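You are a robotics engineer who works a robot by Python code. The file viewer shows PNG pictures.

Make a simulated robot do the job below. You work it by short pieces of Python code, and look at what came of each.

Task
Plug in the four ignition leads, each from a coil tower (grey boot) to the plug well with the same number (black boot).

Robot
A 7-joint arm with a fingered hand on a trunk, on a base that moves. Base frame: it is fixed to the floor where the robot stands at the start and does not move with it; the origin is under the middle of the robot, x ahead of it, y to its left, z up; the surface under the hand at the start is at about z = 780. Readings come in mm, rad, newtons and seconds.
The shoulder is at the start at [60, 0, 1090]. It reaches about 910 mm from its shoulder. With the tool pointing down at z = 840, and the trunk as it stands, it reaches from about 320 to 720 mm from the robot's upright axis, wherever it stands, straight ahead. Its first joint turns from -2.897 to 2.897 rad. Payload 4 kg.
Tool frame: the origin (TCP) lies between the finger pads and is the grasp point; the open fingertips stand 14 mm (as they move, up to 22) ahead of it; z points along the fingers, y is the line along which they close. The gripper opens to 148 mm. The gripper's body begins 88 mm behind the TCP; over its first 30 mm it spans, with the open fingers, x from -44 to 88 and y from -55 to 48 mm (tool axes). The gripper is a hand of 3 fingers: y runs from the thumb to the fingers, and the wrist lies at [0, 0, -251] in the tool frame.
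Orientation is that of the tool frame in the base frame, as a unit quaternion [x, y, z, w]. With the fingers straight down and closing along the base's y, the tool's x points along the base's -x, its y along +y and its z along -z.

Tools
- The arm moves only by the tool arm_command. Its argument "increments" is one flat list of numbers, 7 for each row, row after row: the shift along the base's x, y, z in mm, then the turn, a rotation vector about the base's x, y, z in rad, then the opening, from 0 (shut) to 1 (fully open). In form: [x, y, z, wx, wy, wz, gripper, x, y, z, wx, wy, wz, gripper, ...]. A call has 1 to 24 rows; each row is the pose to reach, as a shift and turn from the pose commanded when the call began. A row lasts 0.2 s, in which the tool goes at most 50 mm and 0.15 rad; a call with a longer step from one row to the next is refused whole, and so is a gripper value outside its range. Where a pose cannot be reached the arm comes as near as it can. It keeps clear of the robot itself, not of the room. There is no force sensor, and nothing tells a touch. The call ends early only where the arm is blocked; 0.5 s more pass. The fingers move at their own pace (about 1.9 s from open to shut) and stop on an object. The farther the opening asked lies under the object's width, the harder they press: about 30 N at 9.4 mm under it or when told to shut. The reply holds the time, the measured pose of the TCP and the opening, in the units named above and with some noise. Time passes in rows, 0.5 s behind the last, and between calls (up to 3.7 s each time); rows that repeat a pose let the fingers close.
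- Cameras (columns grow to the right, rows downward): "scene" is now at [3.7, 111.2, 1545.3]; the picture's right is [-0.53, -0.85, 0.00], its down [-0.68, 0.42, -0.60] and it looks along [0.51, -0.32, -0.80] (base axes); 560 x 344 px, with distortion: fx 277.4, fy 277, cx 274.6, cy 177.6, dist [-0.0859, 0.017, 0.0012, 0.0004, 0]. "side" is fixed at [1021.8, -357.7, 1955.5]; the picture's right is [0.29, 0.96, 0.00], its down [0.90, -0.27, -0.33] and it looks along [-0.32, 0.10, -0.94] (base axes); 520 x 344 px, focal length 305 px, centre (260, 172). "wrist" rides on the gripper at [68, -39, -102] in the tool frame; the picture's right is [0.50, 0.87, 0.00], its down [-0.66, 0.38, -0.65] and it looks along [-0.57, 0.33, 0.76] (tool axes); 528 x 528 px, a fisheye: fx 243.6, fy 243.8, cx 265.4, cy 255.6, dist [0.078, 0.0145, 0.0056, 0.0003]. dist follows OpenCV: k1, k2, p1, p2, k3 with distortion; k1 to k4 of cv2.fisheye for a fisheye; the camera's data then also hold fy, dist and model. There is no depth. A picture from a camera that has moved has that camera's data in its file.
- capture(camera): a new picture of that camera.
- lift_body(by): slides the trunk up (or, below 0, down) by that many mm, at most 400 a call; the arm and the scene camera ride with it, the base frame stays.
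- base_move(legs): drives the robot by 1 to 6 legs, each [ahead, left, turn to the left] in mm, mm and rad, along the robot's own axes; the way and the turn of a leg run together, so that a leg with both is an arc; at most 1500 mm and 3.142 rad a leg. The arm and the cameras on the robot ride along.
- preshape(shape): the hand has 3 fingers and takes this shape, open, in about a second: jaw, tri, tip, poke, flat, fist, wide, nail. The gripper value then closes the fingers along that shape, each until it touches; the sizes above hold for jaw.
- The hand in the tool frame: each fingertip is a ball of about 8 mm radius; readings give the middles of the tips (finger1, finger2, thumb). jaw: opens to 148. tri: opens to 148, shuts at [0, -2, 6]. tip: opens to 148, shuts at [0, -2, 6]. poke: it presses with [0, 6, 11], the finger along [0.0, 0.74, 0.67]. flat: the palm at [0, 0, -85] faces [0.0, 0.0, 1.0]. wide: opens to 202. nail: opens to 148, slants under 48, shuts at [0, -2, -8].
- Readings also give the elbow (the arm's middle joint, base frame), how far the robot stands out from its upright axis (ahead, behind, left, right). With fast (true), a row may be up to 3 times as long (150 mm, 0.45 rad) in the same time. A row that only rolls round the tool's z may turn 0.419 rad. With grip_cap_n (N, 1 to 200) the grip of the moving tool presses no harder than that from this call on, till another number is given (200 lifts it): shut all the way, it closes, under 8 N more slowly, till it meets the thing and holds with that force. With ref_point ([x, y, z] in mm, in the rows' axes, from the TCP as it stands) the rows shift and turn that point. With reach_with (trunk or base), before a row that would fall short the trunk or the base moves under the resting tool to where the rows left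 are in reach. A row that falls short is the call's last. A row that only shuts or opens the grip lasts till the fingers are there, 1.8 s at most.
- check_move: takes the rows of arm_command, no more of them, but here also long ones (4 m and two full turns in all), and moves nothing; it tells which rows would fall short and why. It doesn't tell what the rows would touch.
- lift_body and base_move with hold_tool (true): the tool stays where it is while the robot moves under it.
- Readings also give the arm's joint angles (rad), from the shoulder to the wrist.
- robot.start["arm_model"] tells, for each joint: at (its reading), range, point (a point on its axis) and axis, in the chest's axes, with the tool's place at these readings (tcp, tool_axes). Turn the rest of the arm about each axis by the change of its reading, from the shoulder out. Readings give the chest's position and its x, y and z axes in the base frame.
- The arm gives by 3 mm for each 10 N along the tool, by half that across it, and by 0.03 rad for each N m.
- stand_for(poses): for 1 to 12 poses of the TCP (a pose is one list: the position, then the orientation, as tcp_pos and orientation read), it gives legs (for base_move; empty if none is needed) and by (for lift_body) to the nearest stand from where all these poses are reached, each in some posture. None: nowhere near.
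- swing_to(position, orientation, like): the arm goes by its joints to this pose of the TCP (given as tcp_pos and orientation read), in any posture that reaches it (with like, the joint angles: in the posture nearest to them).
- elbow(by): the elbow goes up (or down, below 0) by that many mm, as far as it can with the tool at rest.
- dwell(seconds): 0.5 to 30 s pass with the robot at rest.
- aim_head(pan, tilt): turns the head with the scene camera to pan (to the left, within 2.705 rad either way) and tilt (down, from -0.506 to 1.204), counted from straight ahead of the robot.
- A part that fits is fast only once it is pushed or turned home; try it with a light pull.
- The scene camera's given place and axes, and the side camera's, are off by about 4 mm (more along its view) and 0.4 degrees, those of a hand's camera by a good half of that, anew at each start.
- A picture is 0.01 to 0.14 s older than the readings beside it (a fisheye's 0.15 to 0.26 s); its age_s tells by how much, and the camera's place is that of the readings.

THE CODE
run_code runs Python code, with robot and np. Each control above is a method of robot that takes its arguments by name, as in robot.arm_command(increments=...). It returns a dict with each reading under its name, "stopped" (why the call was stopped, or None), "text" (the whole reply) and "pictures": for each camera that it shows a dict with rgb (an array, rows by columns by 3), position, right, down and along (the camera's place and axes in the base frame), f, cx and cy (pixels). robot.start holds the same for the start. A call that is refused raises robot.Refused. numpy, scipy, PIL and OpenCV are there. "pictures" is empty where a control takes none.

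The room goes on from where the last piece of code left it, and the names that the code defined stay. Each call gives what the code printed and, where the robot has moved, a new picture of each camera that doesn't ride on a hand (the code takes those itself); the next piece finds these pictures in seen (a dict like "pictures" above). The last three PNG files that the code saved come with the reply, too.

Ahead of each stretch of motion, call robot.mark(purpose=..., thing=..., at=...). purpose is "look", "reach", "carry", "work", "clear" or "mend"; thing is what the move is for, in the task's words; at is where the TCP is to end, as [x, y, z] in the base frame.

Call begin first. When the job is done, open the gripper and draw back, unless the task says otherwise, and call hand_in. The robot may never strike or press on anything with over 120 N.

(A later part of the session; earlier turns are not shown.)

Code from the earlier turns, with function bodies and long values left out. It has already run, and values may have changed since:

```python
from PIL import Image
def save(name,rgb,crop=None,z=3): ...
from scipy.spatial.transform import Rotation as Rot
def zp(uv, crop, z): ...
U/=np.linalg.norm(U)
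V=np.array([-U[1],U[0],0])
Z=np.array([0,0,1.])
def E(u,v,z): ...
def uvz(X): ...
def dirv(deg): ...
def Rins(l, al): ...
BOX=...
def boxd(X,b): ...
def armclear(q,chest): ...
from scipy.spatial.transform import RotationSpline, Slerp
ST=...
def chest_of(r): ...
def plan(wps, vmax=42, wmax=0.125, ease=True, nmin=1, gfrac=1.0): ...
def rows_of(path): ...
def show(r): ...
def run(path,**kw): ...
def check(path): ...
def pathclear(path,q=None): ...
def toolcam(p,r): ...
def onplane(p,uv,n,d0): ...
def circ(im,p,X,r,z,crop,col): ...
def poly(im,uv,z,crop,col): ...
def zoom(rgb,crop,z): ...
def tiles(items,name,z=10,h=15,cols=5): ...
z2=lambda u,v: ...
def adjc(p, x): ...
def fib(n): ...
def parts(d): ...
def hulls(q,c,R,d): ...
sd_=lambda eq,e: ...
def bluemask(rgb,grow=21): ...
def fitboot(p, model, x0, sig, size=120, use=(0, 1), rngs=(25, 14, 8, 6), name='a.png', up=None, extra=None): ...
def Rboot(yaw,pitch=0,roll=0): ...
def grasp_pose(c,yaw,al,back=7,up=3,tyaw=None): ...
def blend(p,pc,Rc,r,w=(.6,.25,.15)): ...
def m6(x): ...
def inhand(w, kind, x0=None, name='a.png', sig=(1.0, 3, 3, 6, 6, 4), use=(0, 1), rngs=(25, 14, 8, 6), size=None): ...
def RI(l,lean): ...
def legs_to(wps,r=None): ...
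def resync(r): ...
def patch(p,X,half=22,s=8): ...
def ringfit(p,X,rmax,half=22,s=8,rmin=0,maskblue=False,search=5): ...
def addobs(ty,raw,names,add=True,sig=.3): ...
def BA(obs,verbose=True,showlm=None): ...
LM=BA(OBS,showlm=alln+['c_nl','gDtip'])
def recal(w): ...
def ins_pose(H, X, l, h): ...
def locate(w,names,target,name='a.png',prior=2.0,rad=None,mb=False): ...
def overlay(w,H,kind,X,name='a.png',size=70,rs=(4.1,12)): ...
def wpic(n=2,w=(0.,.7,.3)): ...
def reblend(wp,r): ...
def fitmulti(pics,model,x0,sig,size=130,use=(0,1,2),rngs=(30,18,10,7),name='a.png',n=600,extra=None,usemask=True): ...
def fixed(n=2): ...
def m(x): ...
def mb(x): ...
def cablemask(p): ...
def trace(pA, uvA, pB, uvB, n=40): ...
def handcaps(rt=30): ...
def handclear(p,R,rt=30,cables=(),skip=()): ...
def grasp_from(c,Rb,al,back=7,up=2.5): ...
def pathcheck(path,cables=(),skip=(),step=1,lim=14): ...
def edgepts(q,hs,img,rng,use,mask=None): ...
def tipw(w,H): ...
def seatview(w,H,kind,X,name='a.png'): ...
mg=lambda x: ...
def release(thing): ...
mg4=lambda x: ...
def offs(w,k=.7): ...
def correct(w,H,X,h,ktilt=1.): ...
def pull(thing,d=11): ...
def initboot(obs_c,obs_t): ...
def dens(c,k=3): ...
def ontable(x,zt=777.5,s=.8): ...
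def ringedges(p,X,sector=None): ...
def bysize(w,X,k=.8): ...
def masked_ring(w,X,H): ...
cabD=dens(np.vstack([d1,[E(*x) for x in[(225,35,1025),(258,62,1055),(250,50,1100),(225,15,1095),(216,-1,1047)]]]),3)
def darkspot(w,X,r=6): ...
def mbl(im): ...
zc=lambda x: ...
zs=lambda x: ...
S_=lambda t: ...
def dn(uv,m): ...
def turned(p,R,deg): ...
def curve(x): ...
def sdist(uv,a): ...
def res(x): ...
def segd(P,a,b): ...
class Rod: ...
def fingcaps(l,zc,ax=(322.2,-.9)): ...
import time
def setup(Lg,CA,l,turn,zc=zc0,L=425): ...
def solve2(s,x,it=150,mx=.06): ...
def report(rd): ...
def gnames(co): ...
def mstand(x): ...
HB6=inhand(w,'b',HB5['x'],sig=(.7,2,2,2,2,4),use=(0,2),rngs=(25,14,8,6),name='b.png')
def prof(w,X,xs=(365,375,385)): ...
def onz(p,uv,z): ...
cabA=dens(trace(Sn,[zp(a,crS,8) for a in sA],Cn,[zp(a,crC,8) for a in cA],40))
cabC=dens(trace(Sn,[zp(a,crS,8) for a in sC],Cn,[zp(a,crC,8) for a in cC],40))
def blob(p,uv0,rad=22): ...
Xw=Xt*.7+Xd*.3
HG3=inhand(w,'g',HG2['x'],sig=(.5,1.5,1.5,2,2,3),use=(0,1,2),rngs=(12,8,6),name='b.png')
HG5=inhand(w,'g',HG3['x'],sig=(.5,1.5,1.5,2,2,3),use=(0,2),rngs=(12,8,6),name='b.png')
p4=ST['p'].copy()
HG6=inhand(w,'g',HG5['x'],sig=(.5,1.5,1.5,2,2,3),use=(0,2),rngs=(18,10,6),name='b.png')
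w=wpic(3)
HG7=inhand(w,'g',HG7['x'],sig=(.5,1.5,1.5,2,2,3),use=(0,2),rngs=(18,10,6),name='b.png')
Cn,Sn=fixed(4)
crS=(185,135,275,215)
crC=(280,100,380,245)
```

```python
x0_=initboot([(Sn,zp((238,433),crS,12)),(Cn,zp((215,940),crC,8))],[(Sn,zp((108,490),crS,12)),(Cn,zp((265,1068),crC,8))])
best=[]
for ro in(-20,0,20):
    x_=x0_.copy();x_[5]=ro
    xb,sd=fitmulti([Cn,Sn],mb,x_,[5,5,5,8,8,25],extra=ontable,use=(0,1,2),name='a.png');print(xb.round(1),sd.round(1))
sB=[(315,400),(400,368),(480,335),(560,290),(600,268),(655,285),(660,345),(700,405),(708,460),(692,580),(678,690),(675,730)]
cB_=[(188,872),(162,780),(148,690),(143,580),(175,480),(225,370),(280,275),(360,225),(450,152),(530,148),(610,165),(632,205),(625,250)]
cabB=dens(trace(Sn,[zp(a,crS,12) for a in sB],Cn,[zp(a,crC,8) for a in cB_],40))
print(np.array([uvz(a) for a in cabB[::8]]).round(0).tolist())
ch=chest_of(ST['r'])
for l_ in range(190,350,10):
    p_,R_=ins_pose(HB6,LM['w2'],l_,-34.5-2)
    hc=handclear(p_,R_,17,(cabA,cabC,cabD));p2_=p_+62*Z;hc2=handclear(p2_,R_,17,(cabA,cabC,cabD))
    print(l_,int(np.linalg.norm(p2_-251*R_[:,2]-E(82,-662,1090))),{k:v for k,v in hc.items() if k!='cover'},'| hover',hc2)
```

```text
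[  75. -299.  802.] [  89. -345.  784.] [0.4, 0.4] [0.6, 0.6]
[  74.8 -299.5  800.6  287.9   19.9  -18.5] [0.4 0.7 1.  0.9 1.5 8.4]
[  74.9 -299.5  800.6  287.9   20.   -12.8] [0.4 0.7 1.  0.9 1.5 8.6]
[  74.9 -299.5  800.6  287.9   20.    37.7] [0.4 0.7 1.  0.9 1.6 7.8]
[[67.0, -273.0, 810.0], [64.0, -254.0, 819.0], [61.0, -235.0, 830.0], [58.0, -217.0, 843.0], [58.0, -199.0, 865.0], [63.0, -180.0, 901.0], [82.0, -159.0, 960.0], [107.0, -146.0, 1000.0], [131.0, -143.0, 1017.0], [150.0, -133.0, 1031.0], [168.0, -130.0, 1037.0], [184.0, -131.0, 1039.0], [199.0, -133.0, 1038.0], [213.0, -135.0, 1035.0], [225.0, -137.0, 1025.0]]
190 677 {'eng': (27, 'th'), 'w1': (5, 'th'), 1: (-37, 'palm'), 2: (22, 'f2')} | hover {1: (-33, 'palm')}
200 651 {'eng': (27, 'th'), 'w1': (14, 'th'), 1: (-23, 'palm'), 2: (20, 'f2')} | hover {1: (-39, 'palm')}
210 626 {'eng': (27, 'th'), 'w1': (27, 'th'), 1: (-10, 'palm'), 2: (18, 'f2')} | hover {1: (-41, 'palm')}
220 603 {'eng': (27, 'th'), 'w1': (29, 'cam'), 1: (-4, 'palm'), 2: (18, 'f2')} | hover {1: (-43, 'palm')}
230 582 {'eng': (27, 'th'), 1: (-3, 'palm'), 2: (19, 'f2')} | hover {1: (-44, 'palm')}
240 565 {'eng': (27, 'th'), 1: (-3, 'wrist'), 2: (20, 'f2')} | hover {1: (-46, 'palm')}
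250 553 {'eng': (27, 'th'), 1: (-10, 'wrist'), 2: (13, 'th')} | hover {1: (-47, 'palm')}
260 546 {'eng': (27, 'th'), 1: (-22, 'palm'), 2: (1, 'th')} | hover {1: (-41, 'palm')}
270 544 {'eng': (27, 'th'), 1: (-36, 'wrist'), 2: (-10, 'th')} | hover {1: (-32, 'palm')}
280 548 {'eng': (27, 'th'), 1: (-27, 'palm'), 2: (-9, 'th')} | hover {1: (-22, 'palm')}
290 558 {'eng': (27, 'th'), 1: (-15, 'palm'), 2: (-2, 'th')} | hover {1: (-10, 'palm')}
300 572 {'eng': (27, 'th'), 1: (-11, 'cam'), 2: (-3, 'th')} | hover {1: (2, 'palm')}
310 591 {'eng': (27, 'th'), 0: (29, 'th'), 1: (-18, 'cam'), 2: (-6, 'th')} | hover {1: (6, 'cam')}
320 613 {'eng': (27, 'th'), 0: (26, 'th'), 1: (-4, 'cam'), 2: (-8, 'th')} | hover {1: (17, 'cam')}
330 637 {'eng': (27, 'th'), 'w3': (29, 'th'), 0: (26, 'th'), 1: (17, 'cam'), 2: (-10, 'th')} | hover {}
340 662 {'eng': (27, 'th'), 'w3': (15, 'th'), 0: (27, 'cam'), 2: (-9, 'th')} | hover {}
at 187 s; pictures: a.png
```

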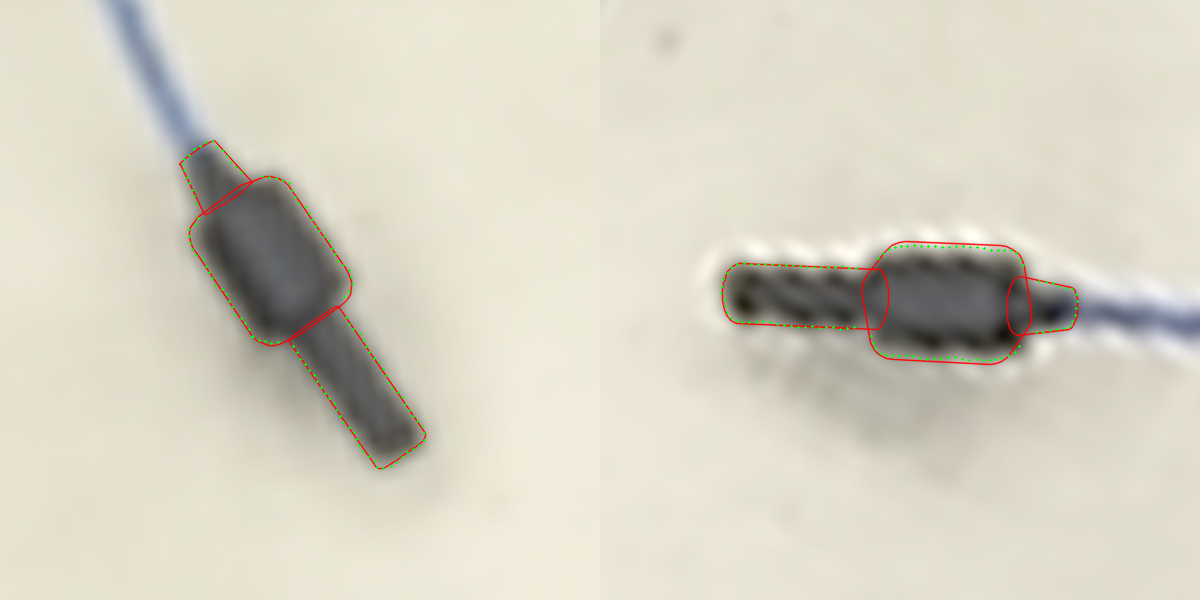

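```python
xb[5]=-8
pgb,Rgb=grasp_from(E(*xb[:3]),Rboot(*xb[3:]),38,back=9.5,up=3)
print(handclear(pgb,Rgb,30,(cabB,cabA,cabC,cabD)))
a_=np.radians(33.5);ex=np.array([0,-np.sin(a_),np.cos(a_)]);ez=np.array([0,-np.cos(a_),-np.sin(a_)])
Hx=dict(c=np.array([0,3,12.4]),R=np.c_[ex,np.cross(ez,ex),ez]);Hx['tip']=Hx['c']+51*ex
def carry2(p0,R0_,H,l=326):
    ph,Rh=ins_pose(H,LM['w2'],l,26);s_=Slerp([0,1],Rot.from_matrix(np.array([R0_,Rh])));S=lambda t:s_([t])[0].as_matrix()
    return [(p0+25*Z-2*V,R0_,.06),(E(100,-305,950),S(.2),.06),(E(145,-265,1090),S(.5),.06),(E(178,-170,1165),S(.8),.06),(E(165,-70,1160),S(.96),.06),(ph+30*Z+10*U-10*V,Rh,.06),(ph,Rh,.06)]
keep=dict(ST);ST['p'],ST['R'],ST['g']=pgb,Rgb,.06
wp2=carry2(pgb,Rgb,Hx);pth2=plan(wp2,vmax=30);ST.update(keep)
ph,Rh=wp2[-1][:2];pth2+=[(ph-k*Z,Rh,.06) for k in(25,45,60)]
M=np.array([U,V,Z])
class Rod2(Rod):
    def geo(s,x):
        T=x.reshape(x.shape[0],s.N,3);nr=np.linalg.norm(T,axis=2,keepdims=True);T=T/nr
        P=s.P0+np.cumsum(T,1)*s.L/s.N;B=len(T)
        TT=np.concatenate([np.tile(s.t0,(B,1,1)),T,np.tile(s.t1,(B,1,1))],1);n=np.tile(s.n0,(B,1))
        for i in range(s.N+1):
            a,b=TT[:,i],TT[:,i+1];n=n-(a+b)*((n*b).sum(1)/(1+(a*b).sum(1)))[:,None]
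        az=np.arctan2(n@np.cross(s.t1,s.m1),n@s.m1);az=s.ref+(az-s.ref+np.pi)%(2*np.pi)-np.pi
        return P,TT,az,nr
def rodat(p,R,ref,CA,Lg=120,L=435):
    ax=M@R@Hx['R'][:,0];cc_=uvz(p+R@Hx['c'])
    rd=Rod2((230.4,-140,996.4),(0,0,1),cc_-29.5*ax,ax,L=L,N=30,Lg=Lg,CA=CA);rd.n0=M@dirv(245);rd.m1=M@R@Hx['R'][:,2];rd.ref=ref;rd.phi=0
    rd.caps=[(cc_,cc_+45*ax,6.55),(cc_-8*ax,cc_+8*ax,11)]+[(uvz(p+R@a),uvz(p+R@b),rad) for nm,a,b,rad in handcaps(17)]
    for cb_ in(cabA[:60:10],cabC[:50:12]):rd.caps+=[(uvz(a),uvz(b),3.5) for a,b in zip(cb_[:-1],cb_[1:])]
    return rd
gB=np.vstack([[(230.4,-140,996.4)],np.array([uvz(a) for a in cabB[::-1]])[4:]-[0,6,0]]);print(np.linalg.norm(np.diff(gB,axis=0),axis=1).sum())
TB=np.diff(dn(gB[::3],31),axis=0);TB/=np.linalg.norm(TB,axis=1)[:,None]
t_0=time.time();xx=TB.ravel();ref=0;hist=[]
for i,(p,R,g_) in enumerate([(pgb,Rgb,0)]+pth2):
    rd=rodat(p,R,ref,1.3);xx=solve2(rd,xx,100,mx=.09);ref=rd.ref;hist.append(rd.P)
    Q=dn(rd.P,120)[:104];ds=[round(segd(Q,a,b).min()-r_-3.5) for a,b,r_ in rd.caps[:14]]
    if i%2==0 or i>len(pth2)-4:print(i,uvz(p).round(0),'tw',round(rd.tw),'end err',np.linalg.norm(rd.P[-1]-rd.P1).round(2),'stem',ds[0],'f1',min(ds[2:5]),'f2',min(ds[5:8]),'th',min(ds[8:11]),'palm',ds[11],ds[12],ds[13],{k:v for k,v in handclear(p,R,17,(cabA,cabC,cabD)).items() if v[0]<20},round(time.time()-t_0))
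    if time.time()-t_0>200:break
print(rd.P[::2].round(0).tolist())
```

```text
{'coil': (11, 'palm'), 'table': (14, 'f2'), 't1': (-5, 'wrist'), 0: (2, 'palm'), 3: (1, 'wrist')}
419.09125178415366
0 [  76. -297.  818.] tw -19 end err 0.05 stem 78 f1 31 f2 31 th 73 palm 7 0 73 {'coil': (11, 'palm'), 'table': (19, 'f2'), 't1': (-5, 'wrist'), 2: (1, 'wrist')} 2
2 [  78. -300.  863.] tw -19 end err 0.07 stem 78 f1 33 f2 34 th 77 palm 18 17 80 {} 5
4 [  91. -304.  919.] tw -24 end err 0.09 stem 78 f1 34 f2 39 th 83 palm 30 50 89 {} 8
6 [ 107. -303.  974.] tw -39 end err 0.09 stem 78 f1 35 f2 40 th 84 palm 33 67 91 {} 12
8 [ 123. -291. 1028.] tw -54 end err 0.08 stem 77 f1 40 f2 40 th 85 palm 39 80 97 {} 15
10 [ 141. -271. 1079.] tw -74 end err 0.08 stem 76 f1 46 f2 40 th 85 palm 44 87 103 {} 19
12 [ 159. -240. 1124.] tw -78 end err 0.06 stem 77 f1 46 f2 30 th 83 palm 35 76 97 {} 23
14 [ 175. -196. 1158.] tw -50 end err 0.05 stem 76 f1 48 f2 18 th 77 palm 28 67 93 {} 28
16 [ 176. -140. 1164.] tw -6 end err 0.05 stem 75 f1 45 f2 4 th 69 palm 17 55 87 {} 31
18 [ 168.  -83. 1161.] tw 29 end err 0.06 stem 75 f1 44 f2 0 th 66 palm 11 47 84 {} 34
20 [ 144.  -36. 1142.] tw 62 end err 0.06 stem 76 f1 40 f2 0 th 53 palm 0 31 77 {1: (16, 'f1')} 37
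22 [ 119.   -9. 1099.] tw 82 end err 0.06 stem 76 f1 40 f2 5 th 63 palm 0 23 77 {} 40
23 [ 116.   -6. 1088.] tw 86 end err 0.06 stem 76 f1 40 f2 8 th 65 palm 0 20 78 {} 41
24 [ 116.   -6. 1063.] tw 95 end err 0.06 stem 77 f1 39 f2 16 th 70 palm 0 11 77 {1: (17, 'cam')} 43
25 [ 116.   -6. 1043.] tw 102 end err 0.06 stem 77 f1 38 f2 22 th 73 palm 0 3 70 {'cover': (17, 'th'), 1: (10, 'cam'), 2: (3, 'th')} 44
26 [ 116.   -6. 1028.] tw 106 end err 0.07 stem 77 f1 37 f2 26 th 75 palm 3 0 68 {'cover': (2, 'th'), 1: (7, 'cam'), 2: (-10, 'th')} 46
[[230.0, -140.0, 996.0], [233.0, -137.0, 1025.0], [239.0, -129.0, 1052.0], [247.0, -118.0, 1078.0], [253.0, -103.0, 1102.0], [255.0, -85.0, 1125.0], [251.0, -66.0, 1146.0], [239.0, -46.0, 1163.0], [220.0, -27.0, 1174.0], [196.0, -12.0, 1177.0], [170.0, -2.0, 1170.0], [146.0, 3.0, 1155.0], [127.0, 4.0, 1132.0], [116.0, 2.0, 1106.0], [110.0, 0.0, 1078.0], [109.0, -1.0, 1049.0]]
at 187 s; pictures: none, as the robot has not moved
```

```python
for al in(38,41,44):
  for ro,dy in((-8,0),(0,0),(-8,8),(0,8),(-15,8)):
    p_,R_=grasp_from(E(*xb[:3]),Rboot(xb[3]+dy,xb[4],ro),al,back=9.5,up=3)
    W_=p_-251*R_[:,2];hv=p_-40*R_[:,2]+18*Z
    print(al,ro,dy,uvz(W_).round(0),handclear(p_,R_,30,(cabB,cabD)),'ballD',int(np.linalg.norm(cabD-W_,axis=1).min()),'| hov',handclear(hv,R_,30,(cabB,cabD,cabC)))
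```

```text
38 -8 0 [  56. -163. 1029.] {'coil': (11, 'palm'), 'table': (14, 'f2'), 't1': (-5, 'wrist'), 0: (2, 'palm'), 1: (1, 'wrist')} ballD 41 | hov {'coil': (15, 'palm'), 't1': (3, 'wrist'), 0: (4, 'palm'), 1: (7, 'wrist')}
38 0 0 [  33. -171. 1031.] {'coil': (16, 'palm'), 'table': (18, 'f2'), 't1': (11, 'wrist'), 0: (8, 'palm'), 1: (22, 'wrist')} ballD 63 | hov {'coil': (20, 'palm'), 't1': (16, 'palm'), 0: (14, 'palm'), 1: (27, 'wrist')}
38 -8 8 [  37. -167. 1029.] {'coil': (13, 'palm'), 'table': (14, 'f2'), 't1': (6, 'wrist'), 0: (5, 'palm'), 1: (17, 'wrist')} ballD 57 | hov {'coil': (17, 'palm'), 't1': (12, 'palm'), 0: (10, 'palm'), 1: (21, 'wrist')}
38 0 8 [  16. -178. 1031.] {'coil': (21, 'palm'), 'table': (18, 'f2'), 't1': (26, 'wrist'), 0: (14, 'palm')} ballD 80 | hov {'coil': (25, 'palm'), 't1': (26, 'palm'), 0: (22, 'f2')}
38 -15 8 [  55. -157. 1026.] {'coil': (7, 'palm'), 'table': (11, 'f2'), 't1': (-11, 'wrist'), 't2': (29, 'wrist'), 0: (-3, 'palm'), 1: (-3, 'wrist')} ballD 37 | hov {'coil': (10, 'palm'), 't1': (-3, 'wrist'), 't2': (28, 'palm'), 0: (-1, 'palm'), 1: (2, 'wrist')}
41 -8 0 [  61. -174. 1036.] {'coil': (18, 'palm'), 'table': (14, 'f2'), 't1': (4, 'wrist'), 0: (8, 'palm'), 1: (8, 'wrist')} ballD 48 | hov {'coil': (23, 'palm'), 't1': (13, 'wrist'), 0: (11, 'palm'), 1: (15, 'wrist')}
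41 0 0 [  37. -182. 1037.] {'coil': (22, 'palm'), 'table': (18, 'f2'), 't1': (19, 'wrist'), 0: (14, 'palm'), 1: (29, 'wrist')} ballD 69 | hov {'coil': (28, 'palm'), 't1': (23, 'palm'), 0: (20, 'palm')}
41 -8 8 [  44. -177. 1036.] {'coil': (19, 'palm'), 'table': (14, 'f2'), 't1': (12, 'wrist'), 0: (10, 'palm'), 1: (20, 'wrist')} ballD 60 | hov {'coil': (24, 'palm'), 't1': (18, 'palm'), 0: (15, 'palm'), 1: (26, 'wrist')}
41 0 8 [  21. -189. 1037.] {'coil': (26, 'palm'), 'table': (18, 'f2'), 0: (15, 'f2')} ballD 84 | hov {0: (28, 'palm')}
41 -15 8 [  62. -167. 1032.] {'coil': (13, 'palm'), 'table': (11, 'f2'), 't1': (-4, 'wrist'), 't2': (27, 'wrist'), 0: (3, 'palm'), 1: (0, 'wrist')} ballD 40 | hov {'coil': (17, 'palm'), 't1': (5, 'wrist'), 't2': (29, 'palm'), 0: (5, 'palm'), 1: (6, 'wrist')}
44 -8 0 [  66. -185. 1041.] {'coil': (24, 'palm'), 'table': (15, 'f2'), 't1': (15, 'wrist'), 0: (16, 'palm'), 1: (17, 'wrist')} ballD 57 | hov {'t1': (21, 'palm'), 0: (19, 'palm'), 1: (24, 'wrist')}
44 0 0 [  41. -194. 1043.] {'coil': (29, 'palm'), 'table': (18, 'f2'), 't1': (27, 'wrist'), 0: (18, 'f2')} ballD 76 | hov {0: (28, 'palm')}
44 -8 8 [  50. -188. 1041.] {'coil': (25, 'palm'), 'table': (15, 'f2'), 't1': (19, 'wrist'), 0: (15, 'f2'), 1: (26, 'wrist')} ballD 66 | hov {'t1': (24, 'palm'), 0: (22, 'palm')}
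44 0 8 [  27. -200. 1043.] {'table': (18, 'f2'), 0: (15, 'f2')} ballD 89 | hov {}
44 -15 8 [  70. -176. 1037.] {'coil': (18, 'palm'), 'table': (12, 'f2'), 't1': (6, 'wrist'), 't2': (28, 'wrist'), 0: (10, 'palm'), 1: (7, 'wrist')} ballD 47 | hov {'coil': (24, 'palm'), 't1': (14, 'wrist'), 0: (11, 'palm'), 1: (14, 'wrist'), 2: (27, 'wrist')}
at 187 s; pictures: none, as the robot has not moved
```

```python
pgb,Rgb=grasp_from(E(*xb[:3]),Rboot(xb[3]+3,xb[4],-2),39,back=9.5,up=3)
hovb=pgb-42*Rgb[:,2]+16*Z
pc,Rc=ST['p'].copy(),ST['R'].copy()
sl=Slerp([0,1],Rot.from_matrix(np.array([Rc,Rgb])))
BOX['t4']=([219.4,-151,920],[241.4,-129,995])
wps=[(pc+4*Z,Rc,.22),(pc+10*Z-35*Rc[:,2],Rc,.3),(E(235,-250,1015),S_(.3),.3),(E(145,-320,965),S_(.68),.3),(E(82,-305,905),S_(.96),.3),(hovb,Rgb,.3)]
pathcheck(plan(wps)+[(pgb,Rgb,.3)],(cabB,cabA,cabC,cabD),lim=25)
```

```text
0 [ 246. -147.  997.] [-1.86 -1.18 -1.74  1.43 -0.57  1.16 -1.21] 0.0 402 237 {'eng': (21, 'f2'), 'cover': (21, 'f2'), 't4': (2, 'f2'), 0: (10, 'f1')}
1 [ 259. -161. 1015.] [-1.83 -1.12 -1.74  1.43 -0.54  1.2  -1.2 ] 0.0 402 262 {'t4': (19, 'f2'), 0: (16, 'f2')}
2 [ 255. -186. 1015.] [-1.78 -1.04 -1.74  1.54 -0.57  1.19 -1.08] 0.0 402 282 {'t4': (16, 'f2'), 0: (17, 'f2')}
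4 [ 237. -245. 1015.] [-1.69 -0.84 -1.74  1.76 -0.56  1.16 -0.87] 0.0 402 295 {}
8 [ 162. -317.  977.] [-1.87 -0.71 -1.74  2.02 -0.69  1.23 -0.24] 0.0 402 265 {}
12 [  85. -306.  909.] [-2.36 -1.23 -1.74  1.79 -0.99  1.73  0.5 ] 0.0 331 145 {}
14 [  68. -277.  870.] [-2.49 -1.42 -1.74  1.6  -1.12  1.85  0.55] 0.0 266 99 {'coil': (22, 'palm'), 't1': (18, 'palm'), 0: (15, 'palm')}
15 [  75. -298.  818.] [-2.45 -1.47 -1.83  1.68 -1.17  1.74  0.57] 0.0 262 57 {'coil': (18, 'palm'), 'table': (17, 'f2'), 't1': (14, 'wrist'), 0: (10, 'palm')}
16 rows every row is in reach
fingertips at the last pose, as now bent (base frame): [[551.0, -444.0, 816.0], [583.0, -443.0, 816.0], [568.0, -452.0, 824.0]]
at 187 s; pictures: scene, side
```

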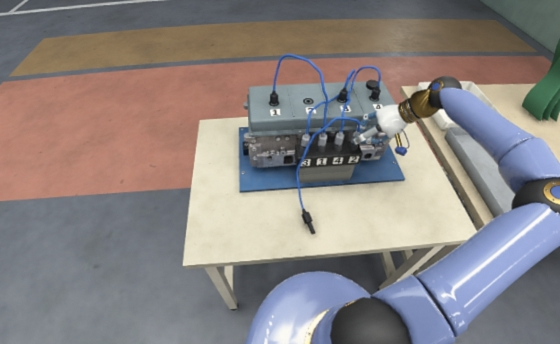

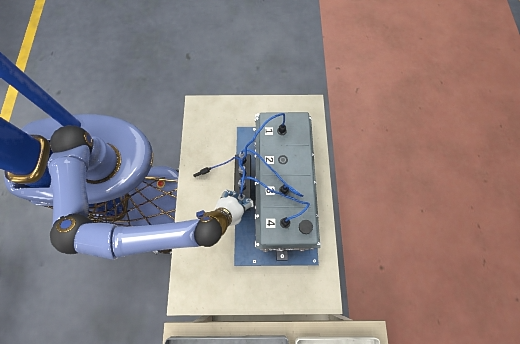

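```python
pc,Rc=release('grey boot on coil tower 2')
robot.mark(purpose='reach',thing='black boot of lead 2',at=list(pgb))
wps[1]=(pc+10*Z-40*Rc[:,2],Rc,.3)
r=run([(pc+4*Z,Rc,.22)]+plan(wps))
w=wpic(3);Cn,Sn=fixed()
for ro in(-20,0,20):
    x_=xb.copy();x_[5]=ro
    xn,sd=fitmulti([w,Cn,Sn],mb,x_,[5,5,5,8,8,20],extra=ontable,use=(0,1),rngs=(30,18,10,7),name='a.png');print(xn.round(1),sd.round(1))
Image.fromarray(w['rgb']).resize((1056,1056),Image.LANCZOS).save('c.png')
```

```text
t 188.1 stopped None tcp uvz [ 240.3 -143.4  978.1] err [-0.4  1.5  1.4] [-0.002 -0.001 -0.002] w 22.9 [[18.0, 5.0, 3.9], [-17.8, 3.4, 3.9], [0.2, -10.1, 1.7]] 
  q [-1.862, -1.218, -1.733, 1.456, -0.627, 1.126, -1.185] elbow [ 377. -538. 1202.] chestz 1089.8
t 191.9 stopped None tcp uvz [  68.3 -275.3  870.3] err [0.4 1.8 0.4] [-0.008 -0.003 -0.002] w 45.0 [[26.0, 15.0, 5.3], [-25.5, 15.8, 6.1], [-0.2, -29.8, 5.8]] 
  q [-2.604, -1.126, -2.094, 1.59, -0.833, 1.59, 0.368] elbow [ 216. -377. 1215.] chestz 1089.7
[  76.1 -299.1  800.6  288.4   19.1   -3.7] [0.3 0.2 0.7 0.3 0.7 2. ]
[  76.1 -299.1  800.7  288.5   19.1   -3.4] [0.3 0.2 0.7 0.3 0.7 2. ]
[  75.9 -300.7  803.1  289.5   23.    43.8] [0.3 0.3 0.8 0.4 0.8 2. ]
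at 192 s; pictures: scene, side, a.png, c.png
```

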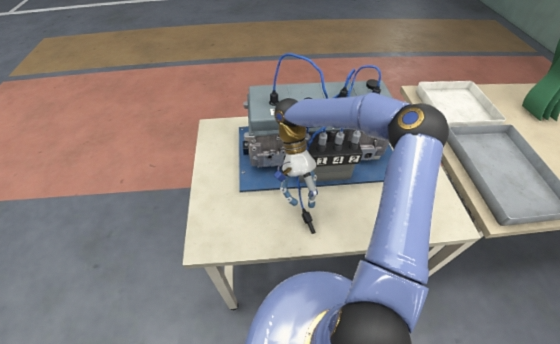

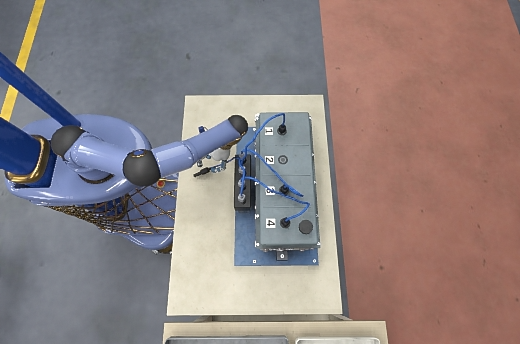

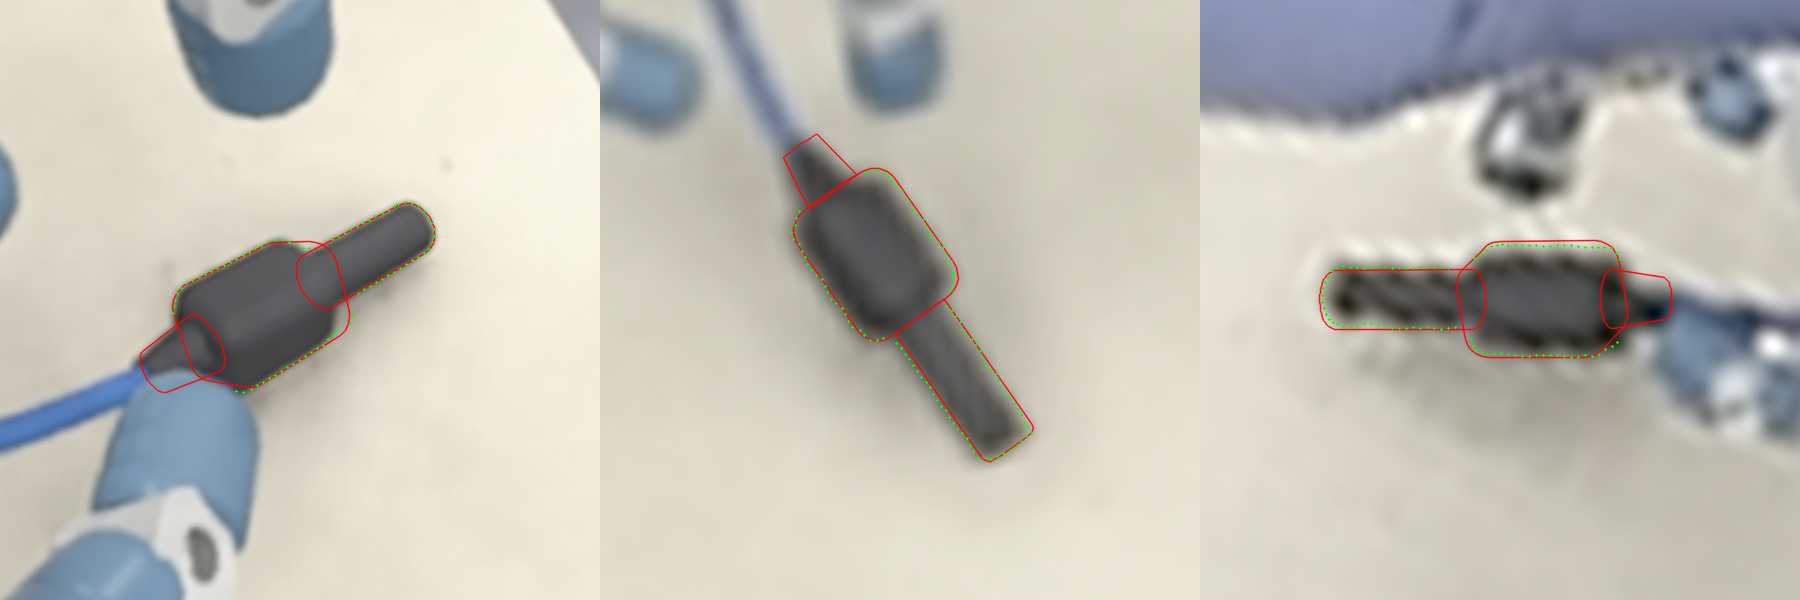

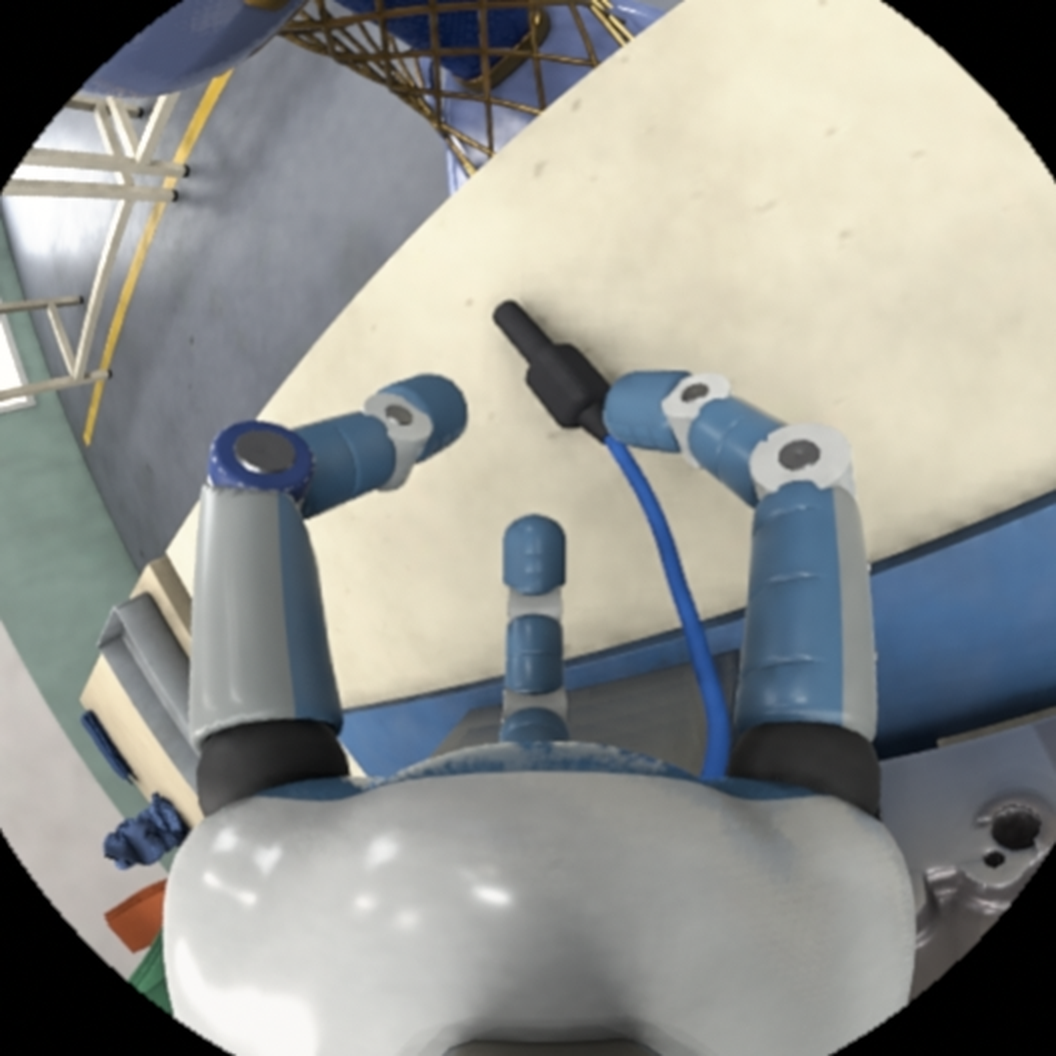

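```python
xb,sd=fitmulti([w,Cn],mb,[76.1,-299.1,800.6,288.4,19.1,-3.5],[5,5,5,8,8,10],extra=ontable,use=(0,1,2),rngs=(12,8,6),name='a.png',n=800);print(xb.round(1),sd.round(1))
pgb,Rgb=grasp_from(E(xb[0],xb[1],800.6),Rboot(xb[3]+1.5,xb[4],xb[5]+2),39,back=9.5,up=3);pgb=pgb-offs(w)-.4*Z
pth=plan([(pgb-18*Rgb[:,2]+6*Z,Rgb,.3),(pgb,Rgb,.3)],vmax=20)
pathcheck(pth,(cabB,cabD),lim=25)
```

```text
[  76.5 -299.1  799.7  288.1   18.4   -4.1] [0.3 0.2 0.7 0.3 0.6 1.7]
0 [  69. -279.  862.] [-2.6  -1.14 -2.09  1.61 -0.85  1.57  0.38] 0.0 316 91 {'coil': (18, 'palm'), 't1': (16, 'wrist'), 0: (12, 'palm')}
1 [  71. -284.  849.] [-2.59 -1.18 -2.09  1.61 -0.87  1.57  0.4 ] 0.0 306 77 {'coil': (13, 'palm'), 't1': (12, 'wrist'), 0: (8, 'palm'), 1: (23, 'wrist')}
2 [  73. -289.  836.] [-2.58 -1.21 -2.09  1.62 -0.9   1.56  0.42] 0.0 298 64 {'coil': (10, 'palm'), 't1': (9, 'wrist'), 0: (5, 'palm'), 1: (19, 'wrist')}
3 [  75. -295.  823.] [-2.57 -1.24 -2.09  1.64 -0.93  1.55  0.44] 0.0 292 54 {'coil': (12, 'palm'), 'table': (21, 'f2'), 't1': (8, 'wrist'), 0: (5, 'palm'), 1: (19, 'wrist')}
4 [  76. -297.  817.] [-2.56 -1.25 -2.09  1.65 -0.94  1.54  0.44] 0.0 290 51 {'coil': (14, 'palm'), 'table': (16, 'f2'), 't1': (8, 'wrist'), 0: (5, 'palm'), 1: (18, 'wrist')}
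5 rows every row is in reach
fingertips at the last pose, as now bent (base frame): [[542.0, -437.0, 807.0], [593.0, -434.0, 805.0], [571.0, -473.0, 831.0]]
at 192 s; pictures: scene, side, a.png
```

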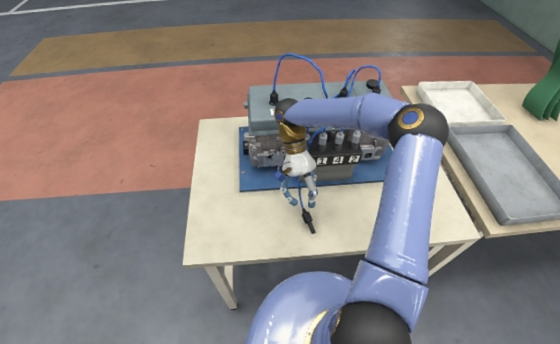

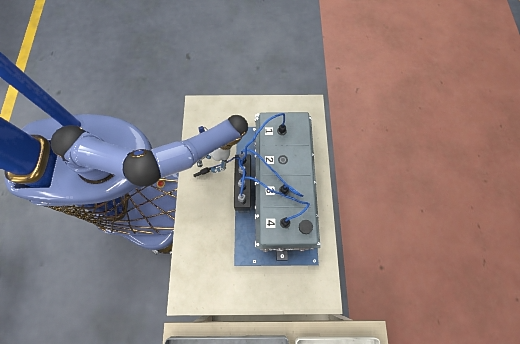

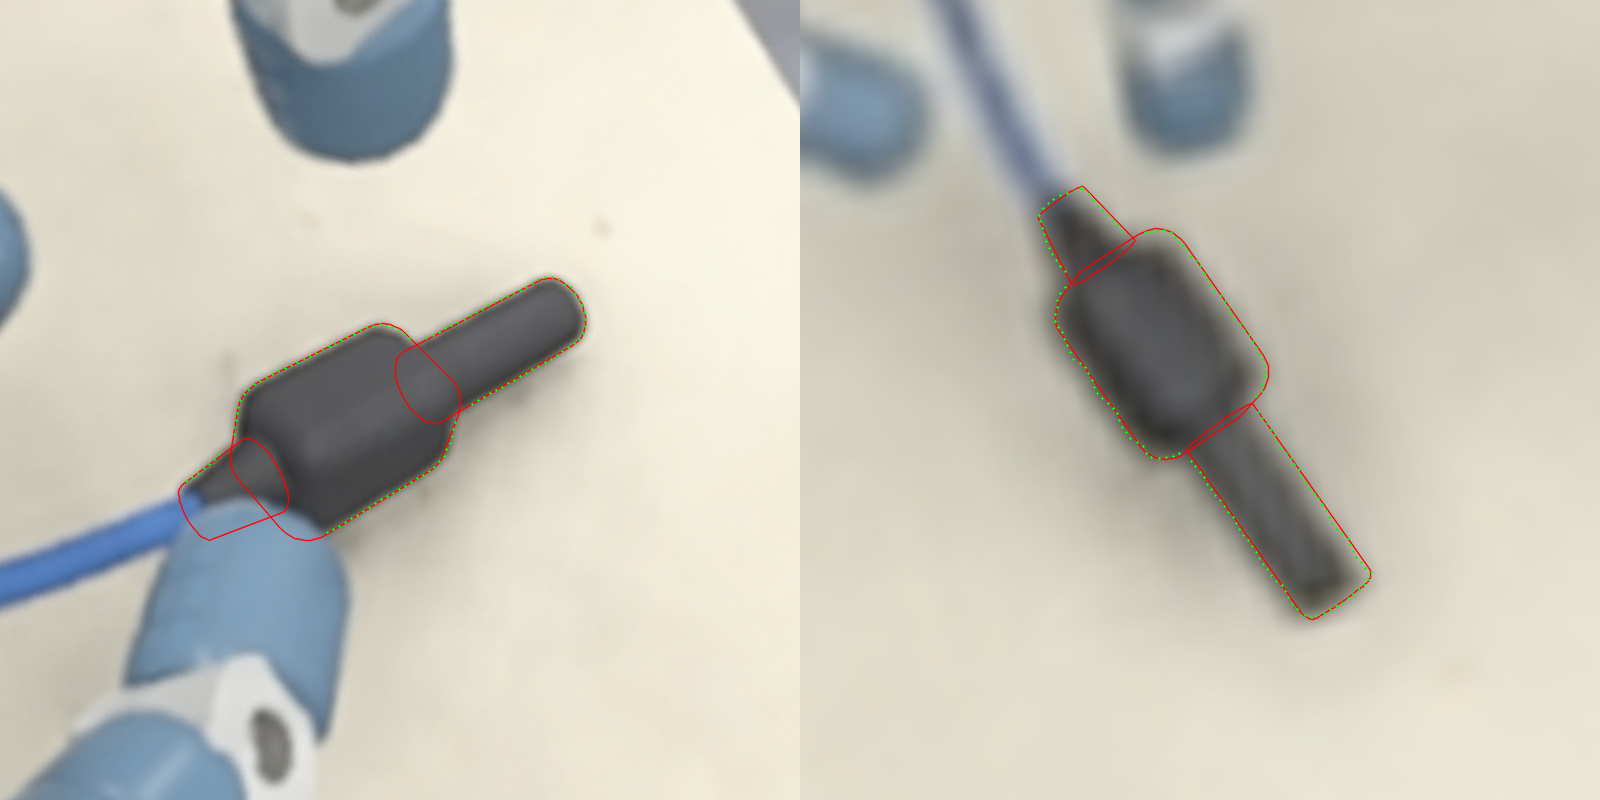

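```python
pgb,Rgb=grasp_from(E(xb[0]-.2,xb[1],800.4),Rboot(xb[3]+2.5,18.8,-0.5),39,back=9.5,up=3);pgb=pgb-offs(w)-.4*Z
pth=plan([(pgb-17*Rgb[:,2]+8*Z,Rgb,.3),(pgb,Rgb,.3)],vmax=20)
print([handclear(p,R,30,(cabB,cabD)) for p,R,g_ in pth[2:]])
robot.mark(purpose='reach',thing='black boot of lead 2',at=list(pgb))
r=run(pth+[(pgb,Rgb,.06)])
w=wpic()
HB=inhand(w,'b',[0,3,13,35,0,0],use=(0,1,2),rngs=(35,25,14,8,6))
wp2=carry2(ST['p'],ST['R'],HB,327);pth2=plan(wp2,vmax=34);ph,Rh=wp2[-1][:2]
pathcheck(pth2+[(ph-62*Z,Rh,.06)],(cabA,cabC,cabD),lim=25)
```

```text
[{'coil': (14, 'palm'), 't1': (16, 'wrist'), 0: (10, 'palm'), 1: (27, 'wrist')}, {'coil': (15, 'palm'), 'table': (22, 'f2'), 't1': (14, 'wrist'), 0: (8, 'palm'), 1: (26, 'wrist')}, {'coil': (16, 'palm'), 'table': (16, 'f2'), 't1': (14, 'wrist'), 0: (8, 'palm'), 1: (25, 'wrist')}]
t 194.6 stopped None tcp uvz [  76.  -295.8  818.8] err [0.9 1.8 1.6] [0.005 0.    0.005] w 23.3 [[16.7, 4.4, 4.3], [-15.2, 2.6, 2.0], [0.1, -9.3, 1.3]] 
  q [-2.599, -1.187, -2.155, 1.669, -0.902, 1.489, 0.429] elbow [ 223. -378. 1196.] chestz 1089.8
in hand [ 0.75  2.12 14.3  35.42 -1.91  0.48] sd [0.52 0.43 0.85 0.71 0.48 2.78] tip [  2.45 -27.42  55.84]
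0 [  75. -299.  835.] [-2.6  -1.14 -2.15  1.68 -0.86  1.5   0.42] 0.0 314 70 {'coil': (21, 'palm'), 't1': (20, 'wrist')}
4 [ 104. -304.  965.] [-2.39 -0.59 -2.15  1.89 -0.53  1.28 -0.05] 0.0 402 226 {}
8 [ 144. -267. 1087.] [-2.13 -0.29 -2.15  1.74 -0.17  1.28 -0.66] 0.0 402 358 {}
12 [ 178. -170. 1165.] [-2.12 -0.48 -2.15  1.34 -0.05  1.33 -1.  ] 0.0 402 409 {}
16 [ 151.  -44. 1149.] [-2.42 -0.85 -2.16  0.89 -0.19  1.33 -1.04] 0.0 402 332 {1: (19, 'f1')}
17 [ 133.  -23. 1130.] [-2.48 -0.9  -2.16  0.86 -0.22  1.29 -1.04] 0.0 399 304 {1: (13, 'f1')}
20 [ 117.   -6. 1028.] [-2.45 -1.01 -2.16  1.04 -0.28  1.04 -1.06] 0.0 368 201 {'cover': (3, 'th'), 1: (10, 'cam'), 2: (-10, 'th')}
21 rows every row is in reach
fingertips at the last pose, as now bent (base frame): [[674.0, -183.0, 1029.0], [700.0, -164.0, 1029.0], [696.0, -183.0, 1023.0]]
at 195 s; pictures: scene, side, a.png
```

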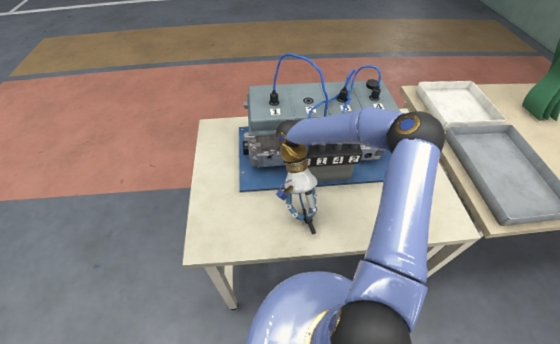

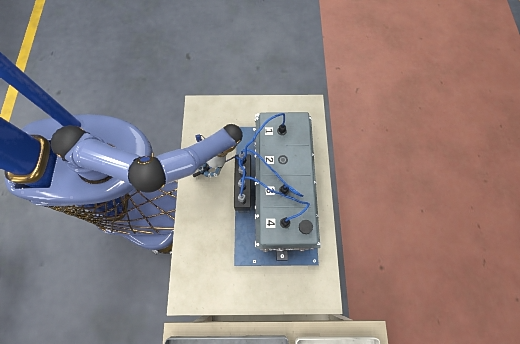

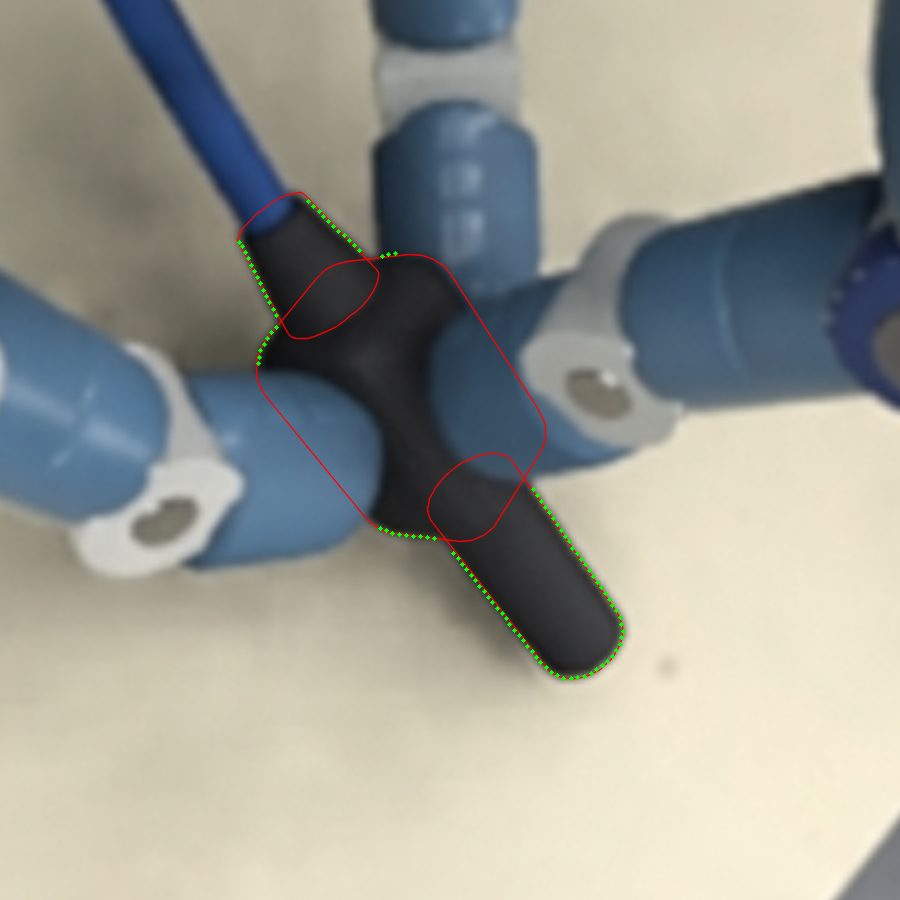

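```python
wp2[4]=(E(172,-60,1155),wp2[4][1],.06);wp2[5]=(ph+28*Z+18*U-2*V,Rh,.06)
pth2=plan(wp2,vmax=32)
print([(i,hc) for i,hc in enumerate([handclear(p,R,17,(cabA,cabC,cabD)) for p,R,g_ in pth2]) if hc])
robot.mark(purpose='carry',thing='black boot of lead 2 to plug well 2',at=list(ph))
r=run(pth2)
w=wpic()
HB2=inhand(w,'b',HB['x'],sig=(.7,3,3,6,6,4),use=(0,1,2),rngs=(35,25,14,8,6))
Image.fromarray(w['rgb']).resize((1056,1056),Image.LANCZOS).save('c.png')
Cn,Sn=fixed()
im1=Image.fromarray(Cn['rgb']).crop((260,10,410,160)).resize((900,900),Image.LANCZOS);im2=Image.fromarray(Sn['rgb']).crop((205,100,335,230)).resize((900,900),Image.LANCZOS)
Image.fromarray(np.hstack([np.array(im1),np.array(im2)])).save('b.png')
```

```text
[(0, {'coil': (21, 'palm'), 't1': (20, 'wrist')}), (18, {1: (28, 'f1')}), (19, {1: (27, 'f1')}), (20, {1: (28, 'f1')}), (21, {1: (28, 'cam')})]
t 199.5 stopped None tcp uvz [ 118.1   -5.9 1092. ] err [0.9 0.1 2.2] [-0.003  0.001 -0.002] w 21.8 [[16.7, 4.4, 4.3], [-14.3, 4.4, 3.5], [0.3, -8.9, 0.6]] 
  q [-2.426, -1.211, -1.541, 0.883, -0.894, 1.356, -0.792] elbow [ 265. -405. 1209.] chestz 1089.2
in hand [ 0.91  3.3  14.31 34.45 -0.78  0.92] sd [0.44 0.37 0.75 0.62 0.42 3.09] tip [  1.61 -25.55  56.36]
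at 199 s; pictures: scene, side, a.png, c.png, b.png
```

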